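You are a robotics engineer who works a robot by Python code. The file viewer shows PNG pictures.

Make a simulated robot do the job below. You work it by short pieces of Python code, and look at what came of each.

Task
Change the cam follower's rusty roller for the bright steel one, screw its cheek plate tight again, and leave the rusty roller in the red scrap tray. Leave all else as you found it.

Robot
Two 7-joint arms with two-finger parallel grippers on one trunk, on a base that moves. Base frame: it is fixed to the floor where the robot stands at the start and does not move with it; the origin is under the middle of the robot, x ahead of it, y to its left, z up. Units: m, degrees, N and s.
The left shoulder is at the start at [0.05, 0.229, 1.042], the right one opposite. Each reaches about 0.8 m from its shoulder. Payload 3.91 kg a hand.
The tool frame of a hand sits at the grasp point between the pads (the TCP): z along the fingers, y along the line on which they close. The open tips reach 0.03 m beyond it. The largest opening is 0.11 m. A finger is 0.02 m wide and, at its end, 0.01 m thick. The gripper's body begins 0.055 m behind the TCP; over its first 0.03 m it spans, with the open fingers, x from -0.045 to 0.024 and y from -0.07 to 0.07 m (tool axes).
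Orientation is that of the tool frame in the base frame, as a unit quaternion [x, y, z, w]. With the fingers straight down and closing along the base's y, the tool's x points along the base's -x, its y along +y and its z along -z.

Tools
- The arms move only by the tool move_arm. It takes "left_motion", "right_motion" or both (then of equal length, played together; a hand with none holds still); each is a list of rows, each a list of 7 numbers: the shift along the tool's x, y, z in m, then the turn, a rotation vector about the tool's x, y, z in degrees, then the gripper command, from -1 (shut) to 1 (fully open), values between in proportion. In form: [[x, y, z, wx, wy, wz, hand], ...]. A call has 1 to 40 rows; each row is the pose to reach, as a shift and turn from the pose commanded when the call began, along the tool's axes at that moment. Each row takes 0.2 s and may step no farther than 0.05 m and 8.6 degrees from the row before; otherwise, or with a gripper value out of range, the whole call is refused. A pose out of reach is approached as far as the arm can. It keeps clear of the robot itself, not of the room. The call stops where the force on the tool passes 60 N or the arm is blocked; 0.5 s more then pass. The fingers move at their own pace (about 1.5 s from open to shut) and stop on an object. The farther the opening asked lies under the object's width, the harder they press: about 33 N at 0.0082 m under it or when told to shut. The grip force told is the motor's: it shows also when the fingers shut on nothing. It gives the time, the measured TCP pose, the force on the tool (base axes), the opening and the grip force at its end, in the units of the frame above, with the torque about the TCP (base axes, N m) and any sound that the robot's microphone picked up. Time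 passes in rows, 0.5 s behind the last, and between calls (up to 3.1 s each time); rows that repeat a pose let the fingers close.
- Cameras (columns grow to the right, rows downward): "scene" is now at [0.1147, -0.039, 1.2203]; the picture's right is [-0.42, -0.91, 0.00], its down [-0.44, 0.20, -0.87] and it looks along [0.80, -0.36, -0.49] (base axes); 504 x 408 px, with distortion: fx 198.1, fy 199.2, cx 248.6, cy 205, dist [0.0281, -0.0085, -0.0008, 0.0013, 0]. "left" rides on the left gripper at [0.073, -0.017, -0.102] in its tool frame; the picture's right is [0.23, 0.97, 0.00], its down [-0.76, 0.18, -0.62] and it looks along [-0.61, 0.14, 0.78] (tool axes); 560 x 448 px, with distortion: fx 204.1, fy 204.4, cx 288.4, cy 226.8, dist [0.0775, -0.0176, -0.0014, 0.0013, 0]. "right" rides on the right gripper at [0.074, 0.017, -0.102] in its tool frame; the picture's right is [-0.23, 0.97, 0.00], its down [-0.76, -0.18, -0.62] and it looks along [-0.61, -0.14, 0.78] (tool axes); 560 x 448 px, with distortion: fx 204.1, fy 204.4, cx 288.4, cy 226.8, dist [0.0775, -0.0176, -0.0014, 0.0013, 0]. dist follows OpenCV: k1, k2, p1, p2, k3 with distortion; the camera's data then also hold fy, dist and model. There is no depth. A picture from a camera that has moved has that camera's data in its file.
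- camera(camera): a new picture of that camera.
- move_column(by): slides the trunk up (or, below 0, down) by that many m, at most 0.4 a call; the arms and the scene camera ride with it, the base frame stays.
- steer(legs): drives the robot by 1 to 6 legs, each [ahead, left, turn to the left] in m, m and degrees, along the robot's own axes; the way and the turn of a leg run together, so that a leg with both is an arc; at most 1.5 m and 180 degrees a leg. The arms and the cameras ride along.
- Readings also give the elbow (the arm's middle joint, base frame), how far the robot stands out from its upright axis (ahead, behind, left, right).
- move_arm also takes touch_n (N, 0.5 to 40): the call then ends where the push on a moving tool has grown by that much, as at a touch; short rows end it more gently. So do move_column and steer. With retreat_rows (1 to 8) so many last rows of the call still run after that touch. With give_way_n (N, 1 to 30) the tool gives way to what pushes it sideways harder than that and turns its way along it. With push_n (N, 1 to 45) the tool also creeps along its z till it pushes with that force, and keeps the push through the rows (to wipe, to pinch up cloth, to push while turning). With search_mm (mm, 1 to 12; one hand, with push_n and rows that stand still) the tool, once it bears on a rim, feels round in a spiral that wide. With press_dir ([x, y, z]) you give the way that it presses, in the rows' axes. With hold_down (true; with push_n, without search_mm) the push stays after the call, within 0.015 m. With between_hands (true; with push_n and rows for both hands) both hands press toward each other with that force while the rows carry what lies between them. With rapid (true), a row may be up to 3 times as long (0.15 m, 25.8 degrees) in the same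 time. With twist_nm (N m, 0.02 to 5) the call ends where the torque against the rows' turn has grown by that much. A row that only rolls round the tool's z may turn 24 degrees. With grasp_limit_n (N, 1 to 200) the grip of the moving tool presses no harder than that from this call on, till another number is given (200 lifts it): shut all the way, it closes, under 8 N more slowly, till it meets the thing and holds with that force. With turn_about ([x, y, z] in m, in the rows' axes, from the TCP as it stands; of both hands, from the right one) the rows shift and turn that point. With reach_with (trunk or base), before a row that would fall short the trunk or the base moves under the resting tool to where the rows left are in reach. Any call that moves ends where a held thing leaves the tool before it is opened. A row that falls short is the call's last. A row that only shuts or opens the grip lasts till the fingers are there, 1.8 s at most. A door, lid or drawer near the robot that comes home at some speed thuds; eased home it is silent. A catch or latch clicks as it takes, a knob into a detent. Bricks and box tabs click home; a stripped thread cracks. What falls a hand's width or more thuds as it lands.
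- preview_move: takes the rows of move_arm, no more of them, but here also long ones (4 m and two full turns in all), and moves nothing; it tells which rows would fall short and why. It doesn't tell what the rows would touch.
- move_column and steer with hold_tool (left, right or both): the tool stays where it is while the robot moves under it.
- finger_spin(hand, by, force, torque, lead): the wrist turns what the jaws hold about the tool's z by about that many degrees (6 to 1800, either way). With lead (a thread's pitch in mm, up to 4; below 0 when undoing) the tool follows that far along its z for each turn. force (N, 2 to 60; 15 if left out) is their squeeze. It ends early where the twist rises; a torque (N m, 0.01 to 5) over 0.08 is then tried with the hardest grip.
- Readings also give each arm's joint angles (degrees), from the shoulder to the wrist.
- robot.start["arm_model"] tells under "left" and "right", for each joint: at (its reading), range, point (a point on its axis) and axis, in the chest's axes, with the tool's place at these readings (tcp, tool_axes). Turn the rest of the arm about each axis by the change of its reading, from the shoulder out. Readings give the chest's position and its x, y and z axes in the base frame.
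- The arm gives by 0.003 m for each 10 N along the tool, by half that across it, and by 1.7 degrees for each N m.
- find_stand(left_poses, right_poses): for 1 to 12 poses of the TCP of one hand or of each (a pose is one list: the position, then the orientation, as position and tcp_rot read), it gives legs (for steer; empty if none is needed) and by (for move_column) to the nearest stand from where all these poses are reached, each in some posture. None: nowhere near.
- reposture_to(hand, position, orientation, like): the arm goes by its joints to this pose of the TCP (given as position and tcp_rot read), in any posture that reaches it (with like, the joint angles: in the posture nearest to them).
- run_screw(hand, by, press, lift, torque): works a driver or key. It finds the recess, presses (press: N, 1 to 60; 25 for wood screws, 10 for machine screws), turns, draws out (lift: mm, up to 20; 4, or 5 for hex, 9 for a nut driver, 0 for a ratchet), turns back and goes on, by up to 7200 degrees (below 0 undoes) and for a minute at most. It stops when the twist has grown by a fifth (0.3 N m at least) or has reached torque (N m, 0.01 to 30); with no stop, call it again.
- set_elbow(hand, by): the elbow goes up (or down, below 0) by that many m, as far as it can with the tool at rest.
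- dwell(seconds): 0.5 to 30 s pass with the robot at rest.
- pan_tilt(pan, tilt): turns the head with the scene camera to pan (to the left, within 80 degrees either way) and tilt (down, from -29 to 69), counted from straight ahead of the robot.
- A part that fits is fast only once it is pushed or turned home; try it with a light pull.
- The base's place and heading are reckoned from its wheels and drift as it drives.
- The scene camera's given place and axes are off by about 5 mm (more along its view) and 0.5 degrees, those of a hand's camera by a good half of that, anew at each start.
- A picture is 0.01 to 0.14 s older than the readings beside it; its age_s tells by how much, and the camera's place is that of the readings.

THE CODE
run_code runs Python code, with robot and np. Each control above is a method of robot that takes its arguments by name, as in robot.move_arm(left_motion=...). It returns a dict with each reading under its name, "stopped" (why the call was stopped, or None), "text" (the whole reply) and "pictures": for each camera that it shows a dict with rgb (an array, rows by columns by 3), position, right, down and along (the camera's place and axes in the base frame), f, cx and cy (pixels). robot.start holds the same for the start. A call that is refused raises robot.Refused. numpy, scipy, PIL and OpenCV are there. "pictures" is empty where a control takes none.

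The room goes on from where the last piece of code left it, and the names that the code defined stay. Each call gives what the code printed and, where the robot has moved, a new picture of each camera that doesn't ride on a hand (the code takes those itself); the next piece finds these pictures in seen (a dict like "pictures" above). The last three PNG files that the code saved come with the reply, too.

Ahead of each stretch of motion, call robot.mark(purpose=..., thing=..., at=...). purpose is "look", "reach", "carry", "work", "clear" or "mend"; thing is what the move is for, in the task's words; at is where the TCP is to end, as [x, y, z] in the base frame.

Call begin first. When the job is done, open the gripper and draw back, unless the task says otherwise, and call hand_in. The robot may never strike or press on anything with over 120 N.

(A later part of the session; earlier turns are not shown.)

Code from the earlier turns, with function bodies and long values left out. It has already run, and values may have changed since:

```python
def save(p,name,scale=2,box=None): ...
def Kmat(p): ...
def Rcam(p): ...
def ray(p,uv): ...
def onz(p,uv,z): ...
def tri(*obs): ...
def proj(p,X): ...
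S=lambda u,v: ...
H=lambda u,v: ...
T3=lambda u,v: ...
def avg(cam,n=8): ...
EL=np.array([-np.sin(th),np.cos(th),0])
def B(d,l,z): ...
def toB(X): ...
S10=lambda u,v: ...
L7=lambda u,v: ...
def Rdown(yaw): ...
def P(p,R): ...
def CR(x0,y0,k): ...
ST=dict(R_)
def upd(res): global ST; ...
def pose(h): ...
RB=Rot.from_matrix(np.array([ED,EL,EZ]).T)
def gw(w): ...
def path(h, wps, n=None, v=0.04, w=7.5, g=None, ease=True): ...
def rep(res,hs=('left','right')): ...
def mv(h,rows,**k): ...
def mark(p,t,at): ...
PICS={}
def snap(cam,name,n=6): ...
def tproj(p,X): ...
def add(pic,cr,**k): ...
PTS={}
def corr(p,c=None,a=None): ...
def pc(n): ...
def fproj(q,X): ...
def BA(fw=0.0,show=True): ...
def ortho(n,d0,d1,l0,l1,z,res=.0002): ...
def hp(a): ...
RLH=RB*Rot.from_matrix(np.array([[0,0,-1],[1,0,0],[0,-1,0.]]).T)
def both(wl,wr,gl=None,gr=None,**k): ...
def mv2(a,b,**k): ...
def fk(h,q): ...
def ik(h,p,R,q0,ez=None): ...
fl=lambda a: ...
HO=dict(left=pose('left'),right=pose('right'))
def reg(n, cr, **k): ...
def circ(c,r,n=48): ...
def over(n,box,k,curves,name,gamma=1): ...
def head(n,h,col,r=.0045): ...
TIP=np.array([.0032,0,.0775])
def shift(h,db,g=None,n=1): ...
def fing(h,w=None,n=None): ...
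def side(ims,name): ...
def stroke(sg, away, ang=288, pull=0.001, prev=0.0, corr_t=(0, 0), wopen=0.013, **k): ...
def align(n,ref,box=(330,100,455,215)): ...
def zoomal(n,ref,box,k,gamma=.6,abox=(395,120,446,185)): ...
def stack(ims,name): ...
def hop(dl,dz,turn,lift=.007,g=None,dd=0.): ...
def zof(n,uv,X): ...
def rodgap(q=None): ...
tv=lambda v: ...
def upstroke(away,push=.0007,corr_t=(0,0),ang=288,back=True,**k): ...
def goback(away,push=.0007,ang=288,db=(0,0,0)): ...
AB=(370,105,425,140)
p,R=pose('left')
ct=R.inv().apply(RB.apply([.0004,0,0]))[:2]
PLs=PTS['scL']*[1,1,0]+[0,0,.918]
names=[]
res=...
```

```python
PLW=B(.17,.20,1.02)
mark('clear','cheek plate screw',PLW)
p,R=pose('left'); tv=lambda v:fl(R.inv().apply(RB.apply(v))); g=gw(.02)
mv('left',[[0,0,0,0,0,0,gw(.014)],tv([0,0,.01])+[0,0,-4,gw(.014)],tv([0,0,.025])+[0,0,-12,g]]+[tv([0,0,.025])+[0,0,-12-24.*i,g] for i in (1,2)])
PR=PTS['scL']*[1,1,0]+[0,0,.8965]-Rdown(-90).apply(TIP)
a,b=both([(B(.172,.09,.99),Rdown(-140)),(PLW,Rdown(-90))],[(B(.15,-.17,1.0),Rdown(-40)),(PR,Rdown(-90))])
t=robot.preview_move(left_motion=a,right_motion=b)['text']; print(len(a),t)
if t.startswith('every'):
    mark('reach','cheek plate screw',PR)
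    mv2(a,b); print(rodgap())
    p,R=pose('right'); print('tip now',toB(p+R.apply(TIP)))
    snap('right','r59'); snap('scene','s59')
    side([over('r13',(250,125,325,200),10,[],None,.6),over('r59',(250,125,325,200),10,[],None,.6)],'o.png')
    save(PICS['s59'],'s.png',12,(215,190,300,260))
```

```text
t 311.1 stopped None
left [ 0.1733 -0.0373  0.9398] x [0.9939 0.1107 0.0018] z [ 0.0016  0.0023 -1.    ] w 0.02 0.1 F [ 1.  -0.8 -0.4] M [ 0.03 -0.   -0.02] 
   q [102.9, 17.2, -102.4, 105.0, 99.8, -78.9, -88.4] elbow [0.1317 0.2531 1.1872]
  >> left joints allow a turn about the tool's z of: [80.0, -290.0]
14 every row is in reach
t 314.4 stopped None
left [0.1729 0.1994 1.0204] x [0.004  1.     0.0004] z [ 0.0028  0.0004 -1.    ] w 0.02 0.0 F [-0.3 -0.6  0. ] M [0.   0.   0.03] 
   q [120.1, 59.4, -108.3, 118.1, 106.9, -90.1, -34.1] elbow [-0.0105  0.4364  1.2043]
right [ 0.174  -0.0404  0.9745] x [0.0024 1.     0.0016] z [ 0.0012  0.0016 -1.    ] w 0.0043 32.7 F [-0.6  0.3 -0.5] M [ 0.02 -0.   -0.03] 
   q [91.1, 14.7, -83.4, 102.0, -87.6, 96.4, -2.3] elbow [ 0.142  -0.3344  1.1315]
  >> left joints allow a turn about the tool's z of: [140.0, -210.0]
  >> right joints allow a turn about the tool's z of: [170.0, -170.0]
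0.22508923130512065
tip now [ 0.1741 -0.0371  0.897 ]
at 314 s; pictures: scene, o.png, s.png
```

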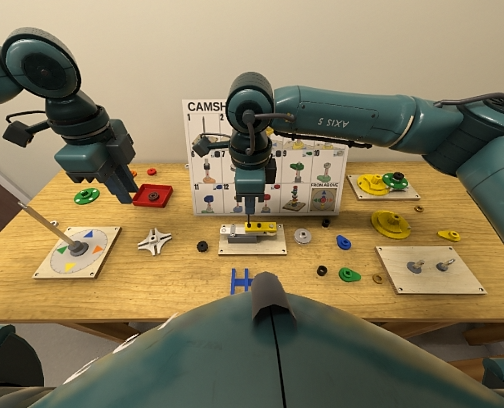

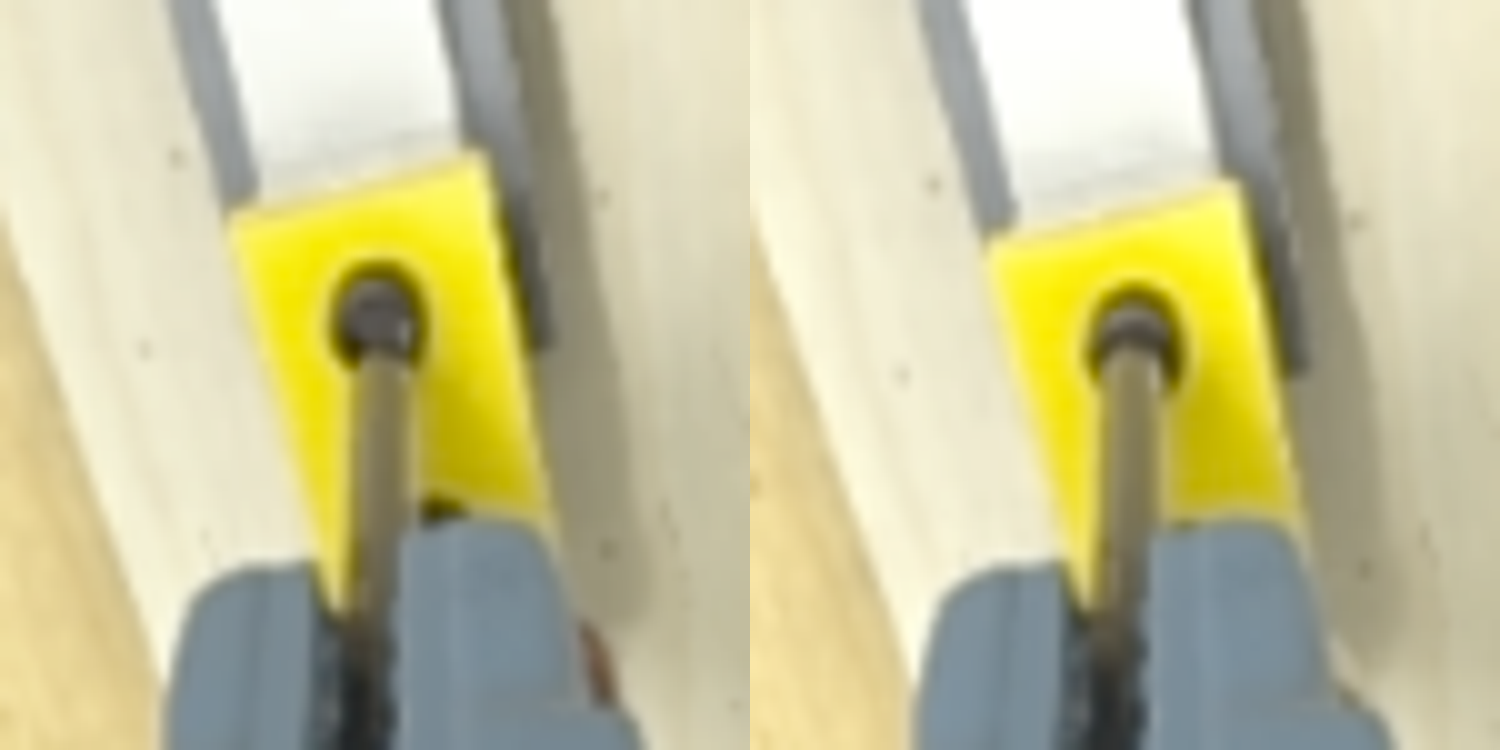

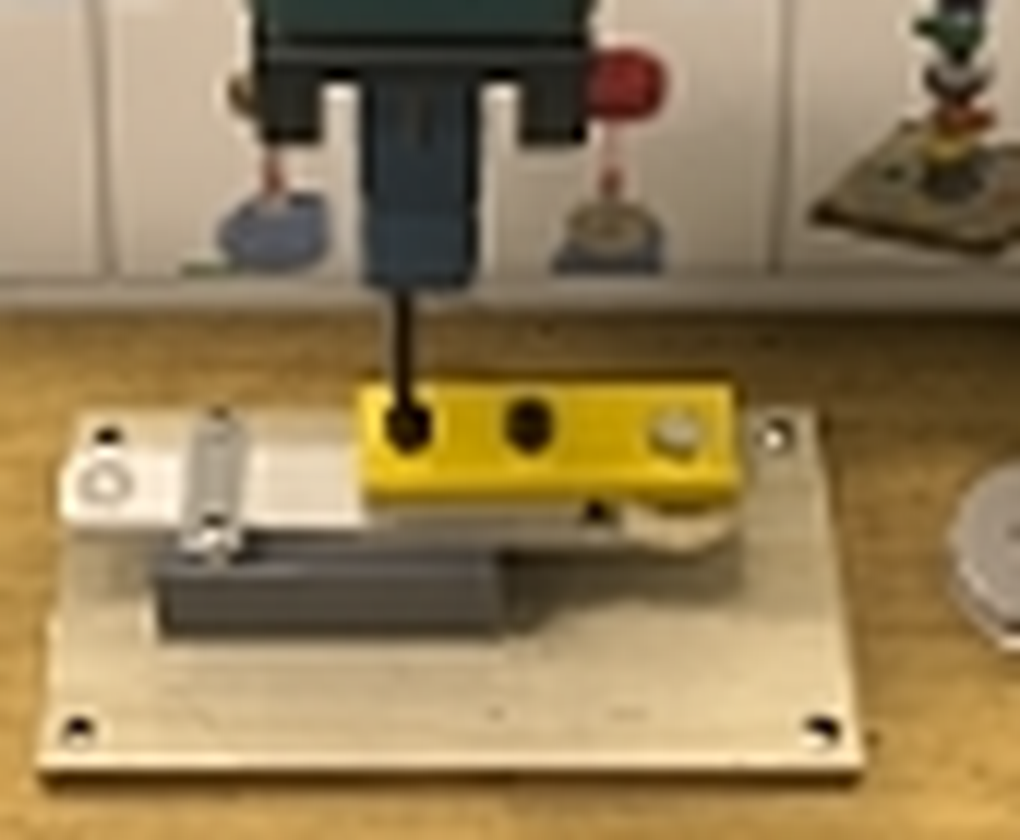

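```python
mark('work','cheek plate screw',pose('right')[0]-[0,0,.011])
res=upd(robot.run_screw(hand='right',by=720,press=10,lift=5,torque=.6)); rep(res,('right',))
p,R=pose('right'); print('tip now',toB(p+R.apply(TIP)))
snap('right','r60')
over('r60',(235,110,345,210),10,[],'o.png',.6)
```

```text
t 324.6 stopped the grip bears no more twist
right [ 0.1734 -0.0377  0.9623] x [ 0.4208  0.9061 -0.0446] z [-0.0135 -0.0428 -0.999 ] w 0.0044 33.0 F [-1.4 -0.4  0.7] M [-0.01  0.05  0.08] 
   q [90.8, 13.0, -85.1, 100.2, -87.8, 97.2, 22.4] elbow [ 0.1438 -0.325   1.1281]
  >> turned: 5.0
  >> stopped: the grip bears no more twist
tip now [ 0.1737 -0.0381  0.8847]
at 325 s; pictures: scene, o.png
```

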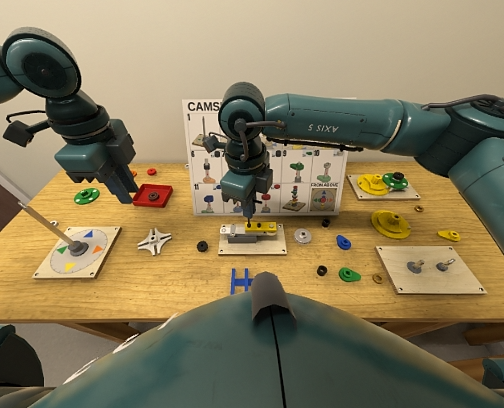

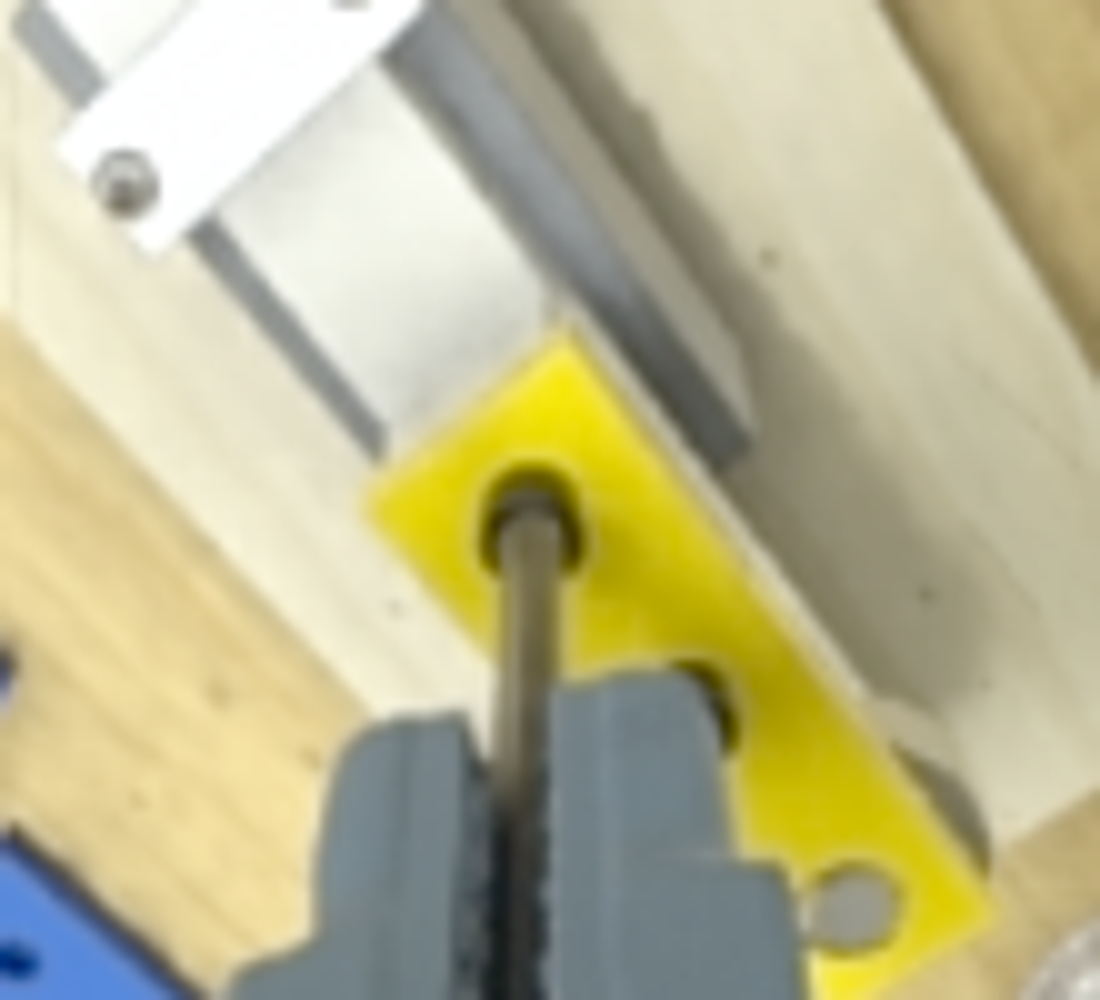

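```python
KEY_IN_L=pose('right')
def keyturn(a,dz=0.,db=(0,0,0)):
    p,R=pose('right'); v=R.inv().apply(RB.apply(db))
    res=upd(robot.move_arm(right_motion=[fl([v[0],v[1],v[2]+dz,0,0,a,-1])],turn_about=fl(TIP)))
    p,R=pose('right'); x=RB.inv().apply(R.apply([1,0,0]))
    print('az',np.degrees(np.arctan2(x[1],x[0])).round(1),'w',res['right_gripper_width'],'F',RB.inv().apply(res['right_wrist_force']).round(1),'M',RB.inv().apply(res['right_moment']).round(2),res['stopped'],[x for x in res['text'].split('\n') if 'sound' in x or 'heard' in x])
    return res
for i in range(6):
    res=keyturn(3.5,dz=.0008 if i==0 else 0)
    if res['right_gripper_width']>.0052 or res['right_moment'][2]>.8 or res['stopped']: break
snap('right','r61'); over('r61',(235,130,345,280),7,[],'o.png',.6)
```

```text
az 62.1 w 0.0045 F [-0.8 -0.9  2.6] M [ 0.04 -0.01  0.29] None []
az 58.7 w 0.0045 F [-1.1 -1.7  3.4] M [ 0.08 -0.03  0.29] None []
az 55.1 w 0.0045 F [-2.4 -1.9  2.6] M [0.04 0.04 0.41] None []
az 52.0 w 0.0049 F [-2.5 -3.2  2.8] M [0.14 0.04 0.41] None []
az 48.8 w 0.005 F [-0.2 -1.2  2.4] M [0.12 0.06 0.42] None []
az 44.9 w 0.0053 F [-1.9 -1.4  3.4] M [0.19 0.19 0.48] None []
at 328 s; pictures: scene, o.png
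```

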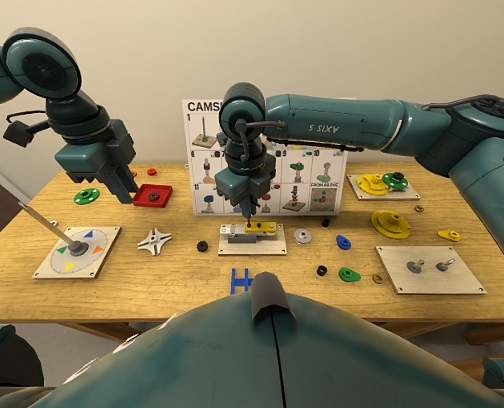

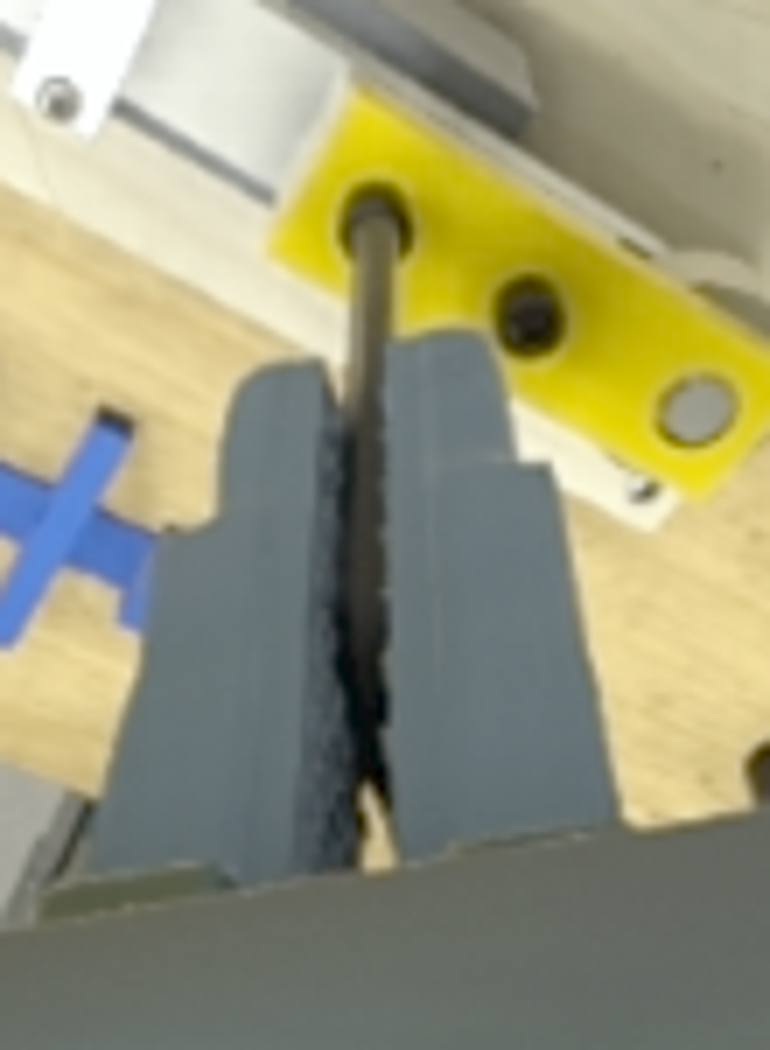

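```python
for i in range(3):
    res=keyturn(3.5)
    if res['right_gripper_width']>.0063 or res['right_moment'][2]>.7 or res['stopped']: break
snap('right','r62'); over('r62',(235,130,345,280),7,[],'o.png',.6)
```

```text
az 41.8 w 0.0054 F [-1.4 -1.4  2.4] M [0.2  0.25 0.51] None []
az 38.1 w 0.0057 F [-1.3 -0.8  1.9] M [0.23 0.28 0.5 ] None []
az 34.6 w 0.0062 F [-1.1 -3.1  3.5] M [0.25 0.29 0.5 ] None []
at 329 s; pictures: scene, o.png
```

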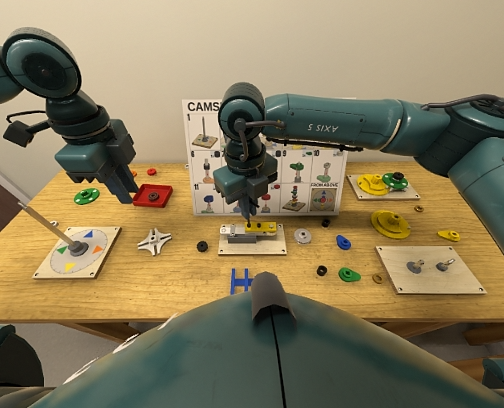

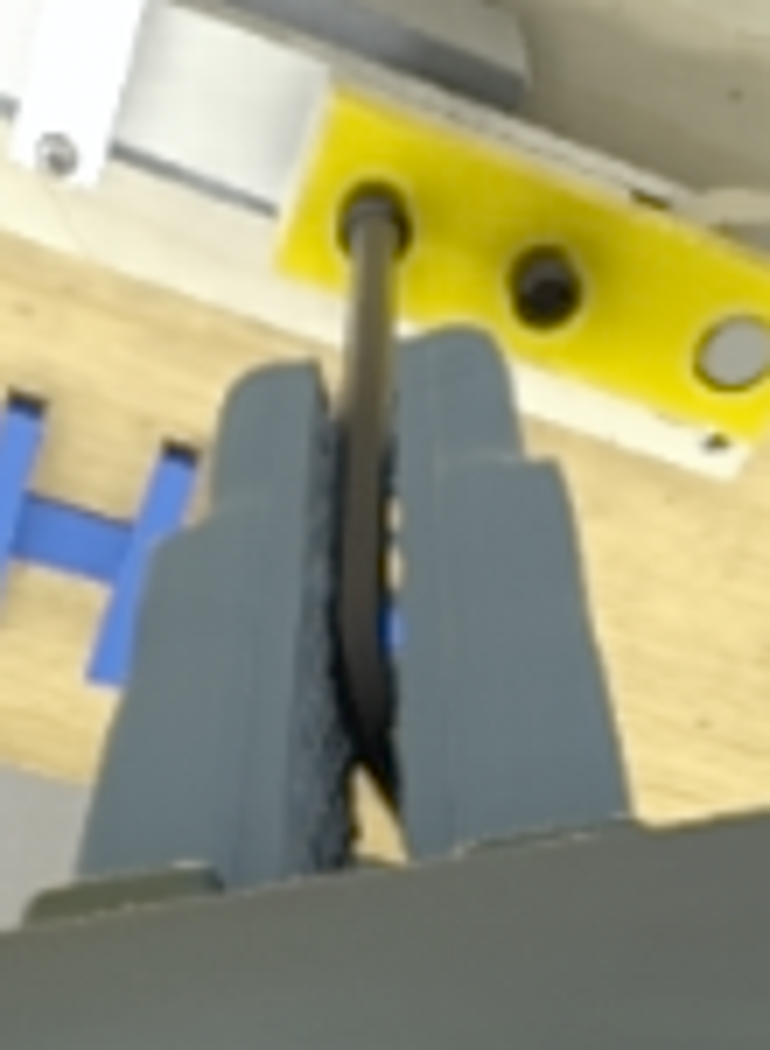

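```python
res=keyturn(-8)
for i in range(4):
    if res['right_gripper_width']<=.0046 and res['right_moment'][2]<.08: break
    res=keyturn(-5 if res['right_gripper_width']>.0049 else -3)
PR=PTS['scR']*[1,1,0]+[0,0,.896]-Rdown(-90).apply(TIP)-.0008*EL
mark('reach','cheek plate screw',PR)
p,R=pose('right')
res=mv('right',[[0,0,-z,0,0,0,-1] for z in (.003,.007,.011)],touch_n=10)
if not res['stopped']:
    mv('right',path('right',[(PR,Rdown(-90))]))
    p,R=pose('right'); print('tip now',toB(p+R.apply(TIP)))
snap('right','r63'); snap('scene','s63')
side([over('r15',(250,110,325,200),10,[],None,.6),over('r63',(250,110,325,200),10,[],None,.6)],'o.png')
save(PICS['s63'],'s.png',12,(215,190,300,260))
```

```text
az 41.6 w 0.005 F [-1.6 -0.7  3.9] M [0.16 0.1  0.29] None []
az 46.0 w 0.0047 F [0.  0.  3.1] M [ 0.02 -0.05  0.05] None []
az 49.1 w 0.0046 F [0.1 2.  2.8] M [ 0.1   0.04 -0.01] None []
t 331.6 stopped None
right [ 0.1726 -0.0371  0.9734] x [ 0.6461  0.7624 -0.0362] z [-0.0064 -0.042  -0.9991] w 0.0046 33.2 F [ 0.1 -0.3 -0.7] M [0.02 0.01 0.  ] 
   q [91.8, 12.9, -84.4, 100.2, -86.8, 98.0, 38.1] elbow [ 0.1428 -0.3272  1.1329]
  >> right joints allow a turn about the tool's z of: [130.0, -210.0]
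t 333.3 stopped None
right [ 0.1729 -0.0645  0.9731] x [ 0.0083  1.     -0.0024] z [-0.0068 -0.0023 -1.    ] w 0.0046 33.4 F [-0.1  0.3 -0.3] M [ 0.01  0.01 -0.01] 
   q [90.4, 19.0, -82.8, 105.0, -87.4, 97.2, -3.3] elbow [ 0.1354 -0.357   1.1261]
  >> right joints allow a turn about the tool's z of: [170.0, -160.0]
tip now [ 0.1724 -0.0614  0.8956]
at 333 s; pictures: scene, o.png, s.png
```

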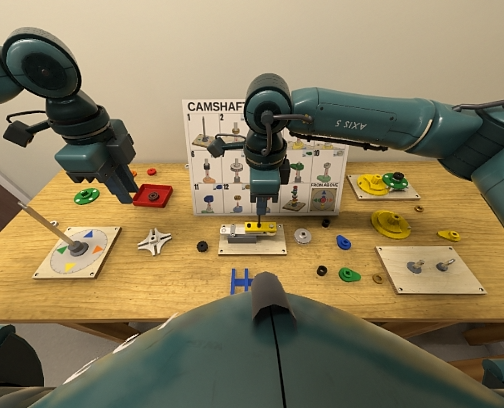

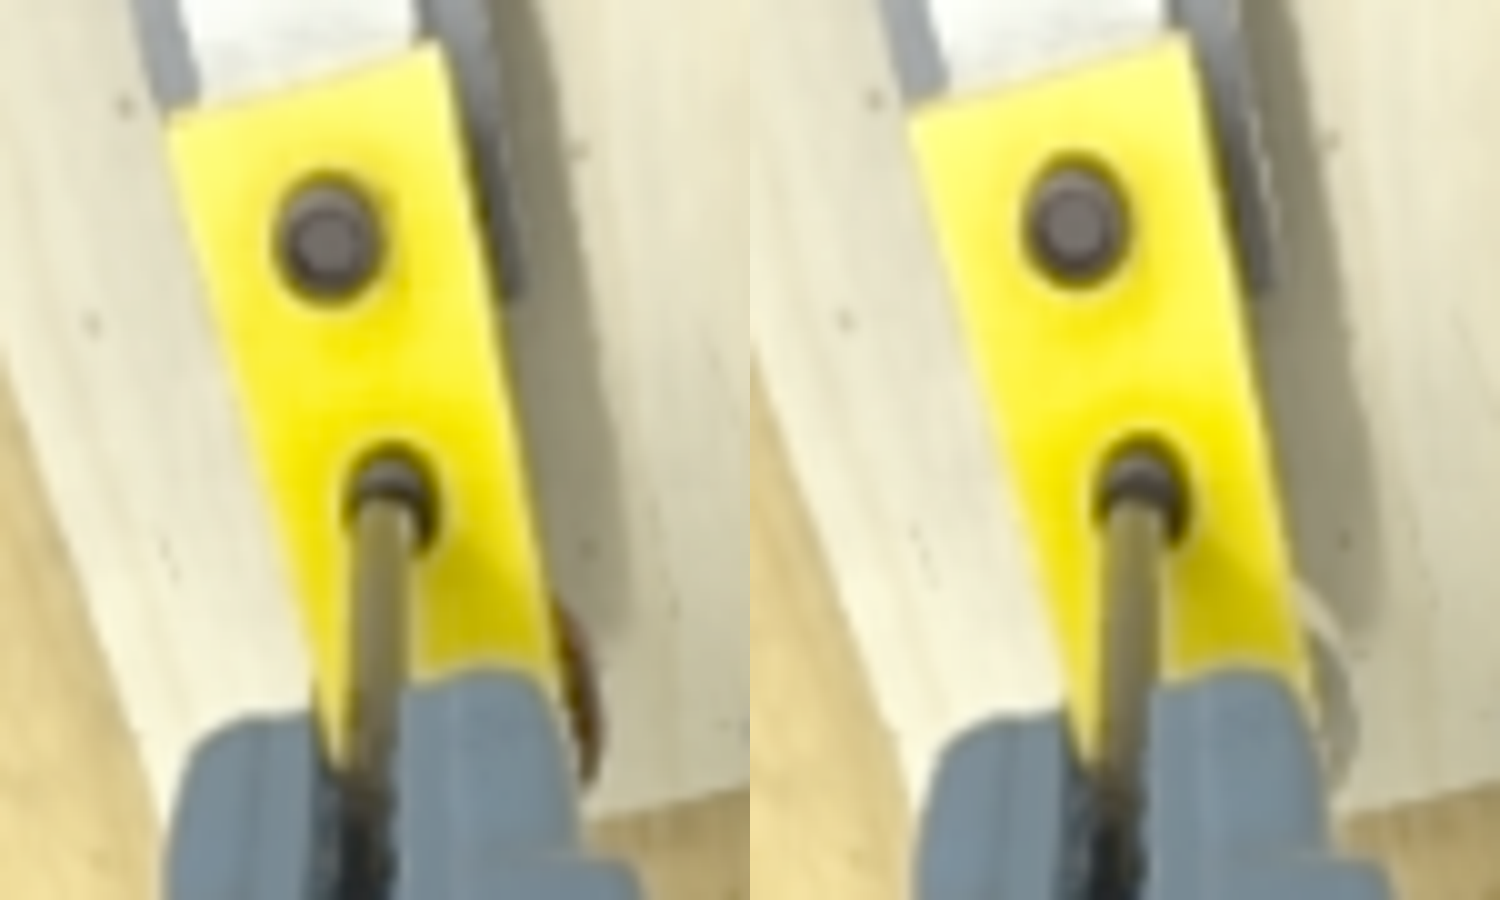

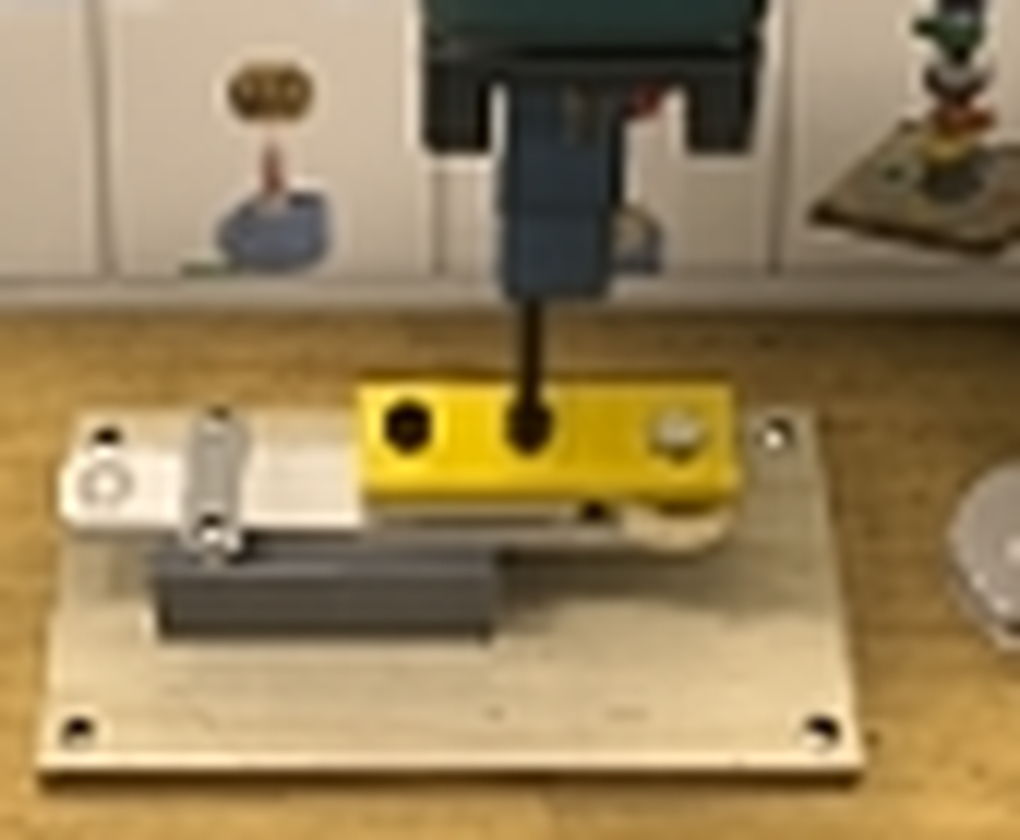

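```python
mark('work','cheek plate screw',pose('right')[0]-[0,0,.011])
res=upd(robot.run_screw(hand='right',by=360,press=10,lift=5,torque=.6)); rep(res,('right',))
p,R=pose('right'); print('tip now',toB(p+R.apply(TIP)))
snap('right','r64')
over('r64',(235,110,345,260),7,[],'o.png',.6)
```

```text
t 346.6 stopped the grip bears no more twist
right [ 0.173  -0.0617  0.9634] x [ 0.8632  0.5033 -0.0407] z [-0.0338 -0.0229 -0.9992] w 0.0046 32.5 F [-0.9  0.6  0.4] M [-0.03  0.12  0.02] 
   q [89.8, 17.9, -84.1, 103.2, -86.9, 97.1, 55.3] elbow [ 0.1343 -0.3537  1.1202]
  >> turned: 20.0
  >> stopped: the grip bears no more twist
tip now [ 0.1732 -0.0619  0.8858]
at 347 s; pictures: scene, o.png
```

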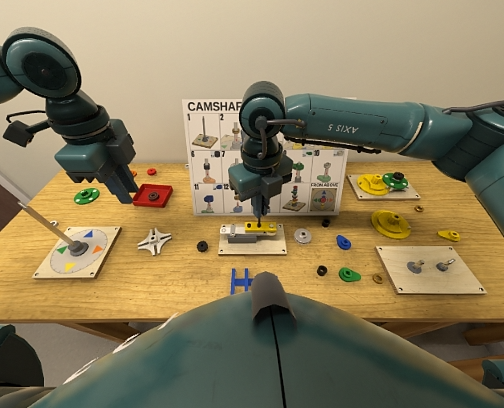

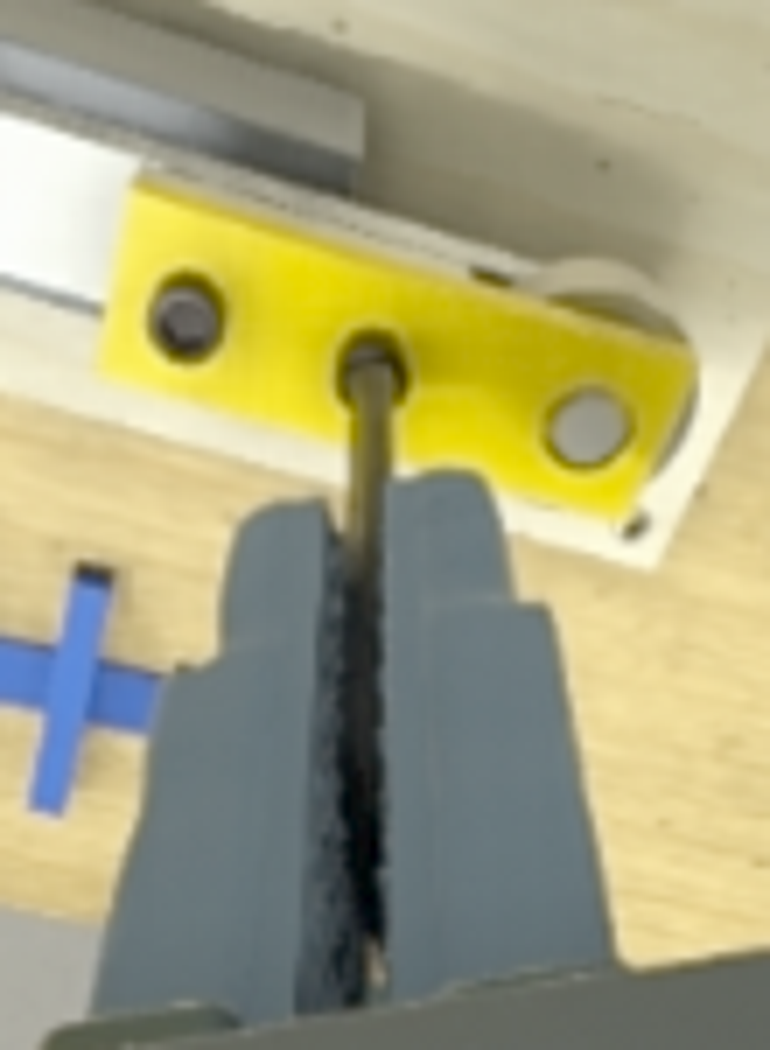

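```python
for i,a in enumerate((7,7,6,5,4,3.5,3.5,3.5)):
    res=keyturn(a,dz=.0008 if i==0 else 0)
    if res['right_gripper_width']>=.0062 or res['right_moment'][2]>.7 or res['stopped']: break
snap('right','r65'); over('r65',(235,110,345,280),6,[],'o.png',.6)
```

```text
az 23.9 w 0.0047 F [-0.7 -0.1  2.8] M [ 0.06 -0.08  0.35] None []
az 16.8 w 0.0048 F [-3.  -0.4  3.4] M [0.12 0.01 0.38] None []
az 11.3 w 0.0049 F [-2.5 -0.9  2.7] M [0.24 0.06 0.46] None []
az 5.9 w 0.0051 F [-2.8 -0.3  2.5] M [0.28 0.13 0.49] None []
az 2.3 w 0.006 F [-0.9 -0.   3.7] M [0.33 0.14 0.47] None []
az -1.6 w 0.0066 F [-0.6 -1.7  3.6] M [0.35 0.17 0.44] None []
at 350 s; pictures: scene, o.png
```

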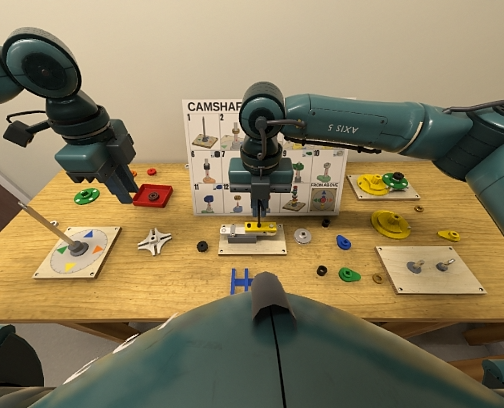

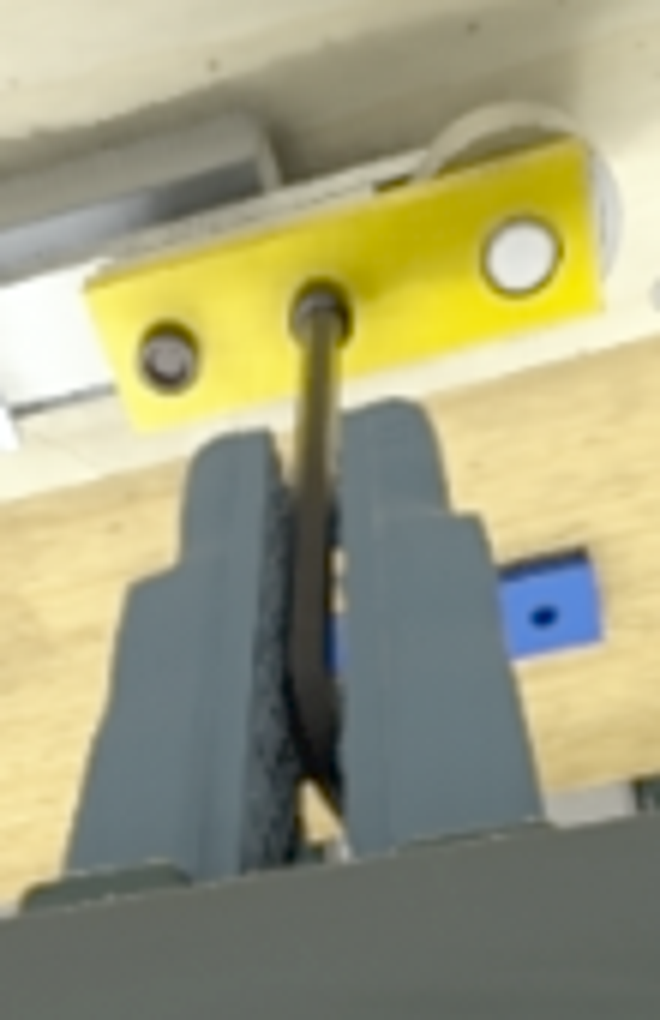

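```python
res=keyturn(-8)
for i in range(3):
    if res['right_moment'][2]<.08: break
    res=keyturn(-5 if res['right_moment'][2]>.2 else -3)
mark('carry','hex key',HO['right'][0])
res=mv('right',[[0,0,-z,0,0,0,-1] for z in (.003,.007,.011)],touch_n=10)
if not res['stopped']:
    a,b=both([(B(.15,.02,1.035),RLH)],[(B(.165,-.063,1.04),Rdown(-85)),(HO['right'][0],Rdown(1))],gl=gw(.024))
    t=robot.preview_move(left_motion=a,right_motion=b)['text']; print(len(a),t)
    if t.startswith('every'):
        mv2(a,b); print(rodgap())
        snap('right','r66'); snap('scene','s66'); snap('left','l66')
        side([over('r12',(230,110,360,240),6,[],None,.9),over('r66',(230,110,360,240),6,[],None,.9)],'o.png')
        over('l66',(215,140,365,290),6,[],'l.png',.9); save(PICS['s66'],'s.png',6,(160,120,330,270))
```

```text
az 6.0 w 0.0051 F [-1.2  0.8  2.9] M [ 0.2  -0.01  0.31] None []
az 10.6 w 0.0047 F [0.6 0.8 2.3] M [ 0.09 -0.03  0.1 ] None []
az 13.7 w 0.0046 F [-0.2  1.   2.2] M [0.06 0.01 0.01] None []
t 353.0 stopped None
right [ 0.1743 -0.0619  0.9732] x [ 0.9701  0.2402 -0.0358] z [-0.0313 -0.0226 -0.9993] w 0.0046 33.5 F [-0.2  0.1 -0.2] M [-0.    0.01  0.01] 
   q [90.9, 17.4, -83.5, 102.9, -85.9, 97.9, 72.1] elbow [ 0.1353 -0.3513  1.127 ]
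  >> right joints allow a turn about the tool's z of: [100.0, -240.0]
24 every row is in reach
t 358.3 stopped None
left [0.1503 0.0203 1.0351] x [ 0.  0. -1.] z [ 0.0042 -1.      0.    ] w 0.0242 0.0 F [-0.  -0.7  0.1] M [-0.01  0.02 -0.02] 
   q [56.5, 63.5, -69.2, 122.8, 163.3, -33.2, -90.5] elbow [-0.0337  0.4478  1.0422]
right [ 0.1529 -0.0634  1.0844] x [-0.9999 -0.0124 -0.    ] z [ 0.  0. -1.] w 0.0046 32.8 F [-0.7 -0.4  0. ] M [-0.02 -0.01 -0.01] 
   q [106.5, 18.1, -80.1, 102.8, -71.0, 100.8, -92.9] elbow [ 0.1215 -0.3534  1.2084]
  >> left joints allow a turn about the tool's z of: [120.0, -260.0]
  >> right joints allow a turn about the tool's z of: [310.0, -80.0]
0.10946321592697524
at 358 s; pictures: scene, o.png, l.png, s.png
```

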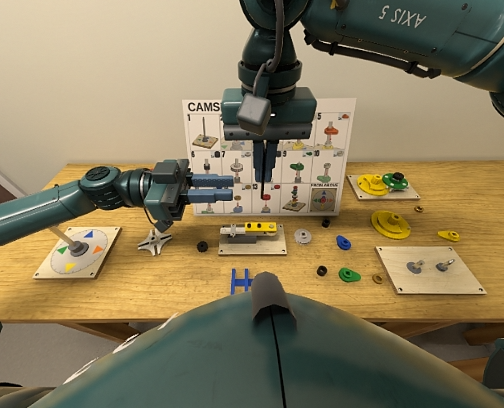

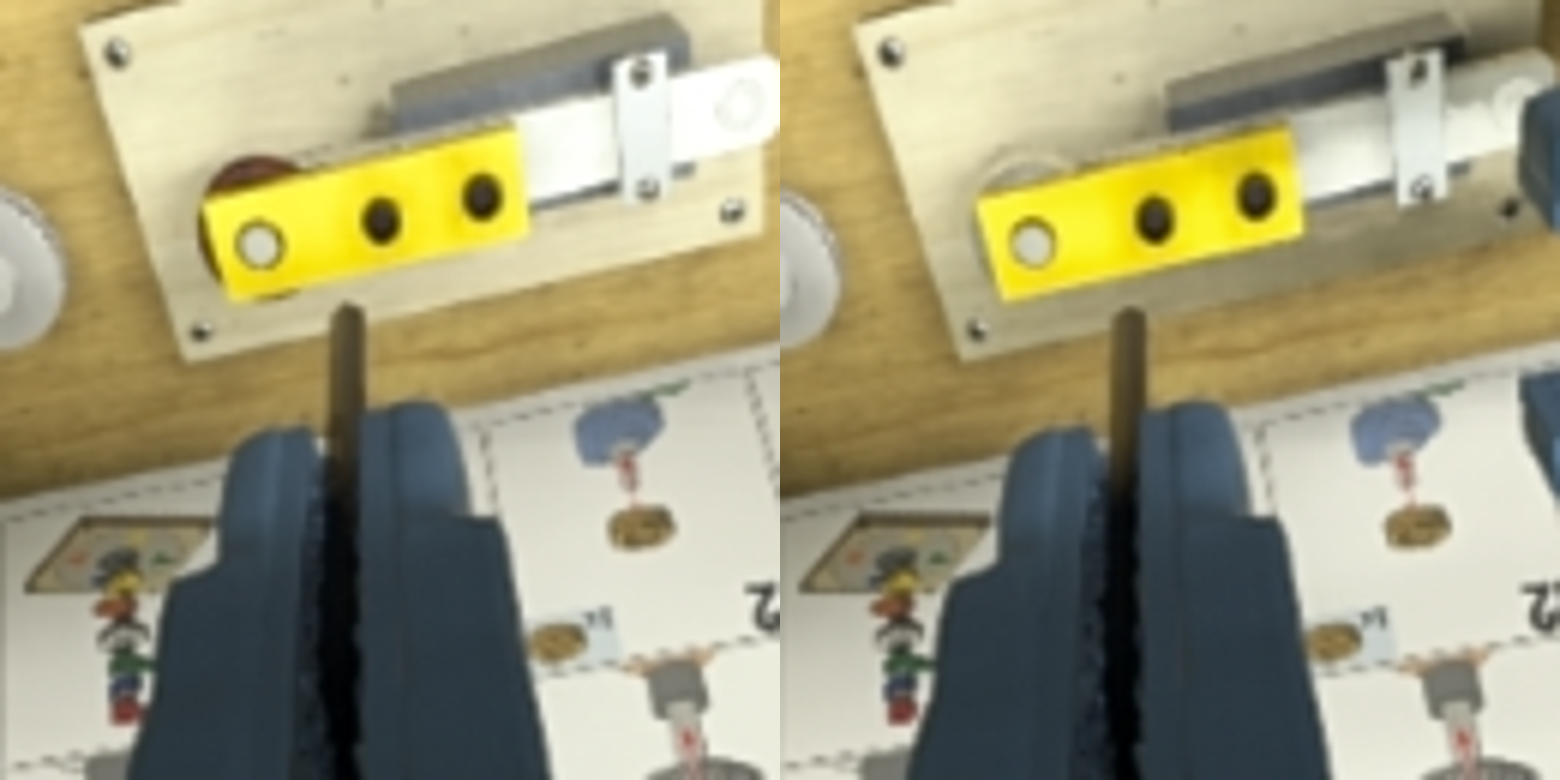

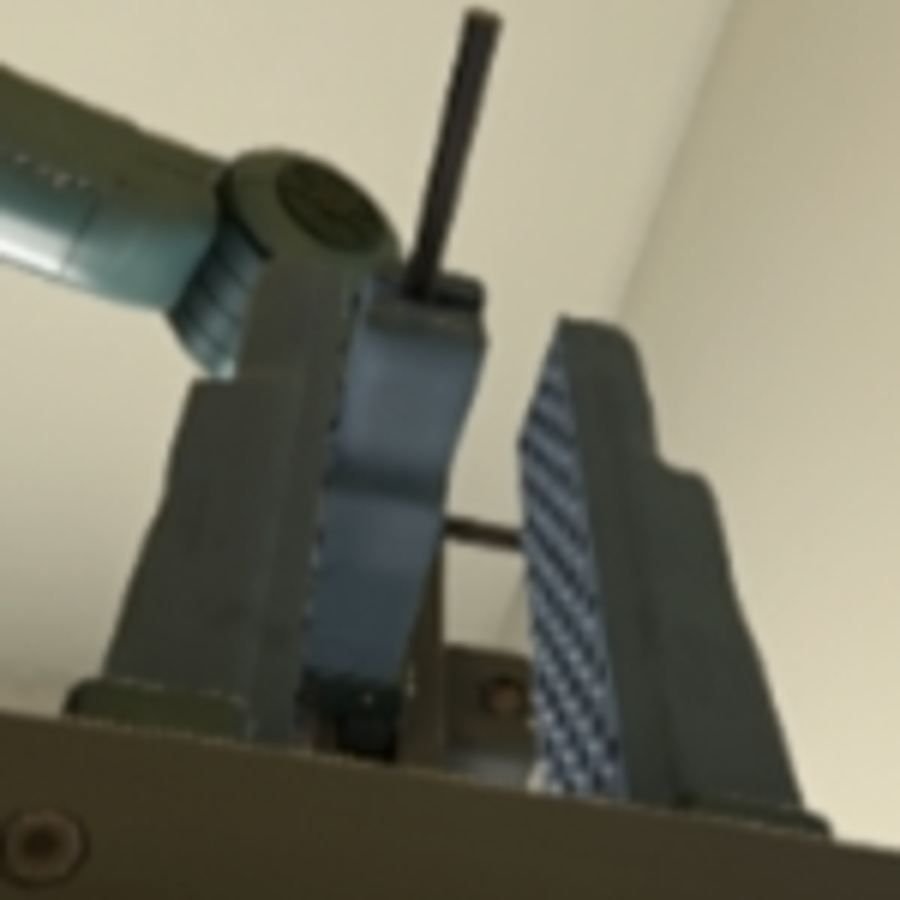

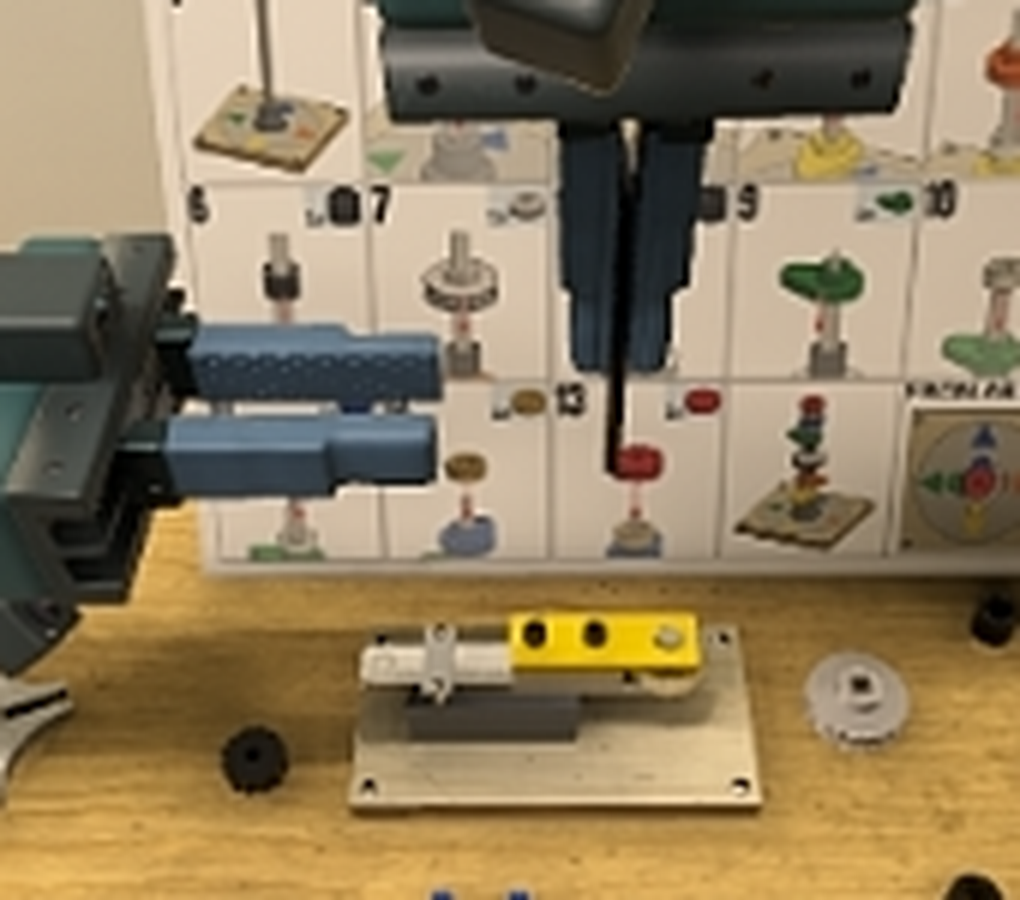

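```python
PLH2=B(.1496,-.0395,1.0218)
mark('reach','hex key',PLH2)
mv('left',path('left',[(PLH2,RLH)],v=.02))
snap('left','l67')
p,R=pose('right'); pl,Rl=pose('left'); kt=Rl.inv().apply(p+R.apply(TIP)-pl); print(kt)
if abs(kt[1])<.003 and .018<kt[2]<.027 and .008<kt[0]<.02:
    mv('left',[[0,0,0,0,0,0,-1]],grasp_limit_n=200); rep(ST,('right',))
snap('left','l68'); snap('right','r68')
side([over('l10',(255,165,325,235),8,[],None,.8),over('l67',(255,165,325,235),8,[],None,.8),over('l68',(255,165,325,235),8,[],None,.8)],'l.png')
side([over('r11',(250,130,340,220),8,[],None,.9),over('r68',(250,130,340,220),8,[],None,.9)],'o.png')
```

```text
t 359.8 stopped None
left [ 0.1491 -0.0398  1.0205] x [-0.0031  0.0006 -1.    ] z [ 0.0033 -1.     -0.0006] w 0.0242 0.1 F [-0.3 -0.3 -0.6] M [-0.   -0.03  0.  ] 
   q [50.7, 51.4, -65.0, 122.2, 143.8, -26.4, -75.9] elbow [0.0001 0.4117 0.9963]
  >> left joints allow a turn about the tool's z of: [120.0, -260.0]
[0.0133 0.0007 0.0242]
t 360.5 stopped None
left [ 0.15   -0.0394  1.0209] x [-0.0071  0.     -1.    ] z [ 0.0073 -1.     -0.0001] w 0.0044 33.2 F [ 2.4 -1.  -0.4] M [-0.01  0.14  0.07] 
   q [50.8, 51.4, -65.1, 122.1, 143.9, -26.3, -75.7] elbow [0.0001 0.4117 0.9963]
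  >> left joints allow a turn about the tool's z of: [120.0, -260.0]
t 360.5 stopped None
right [ 0.1521 -0.0631  1.0843] x [-0.9999 -0.0124 -0.    ] z [ 0.  0. -1.] w 0.0046 32.6 F [-3.1  0.8 -0.1] M [-0.    0.01 -0.01] 
   q [106.5, 18.2, -80.0, 102.9, -70.9, 100.8, -92.8] elbow [ 0.1215 -0.3534  1.2084]
  >> left joints allow a turn about the tool's z of: [120.0, -260.0]
at 361 s; pictures: scene, l.png, o.png
```

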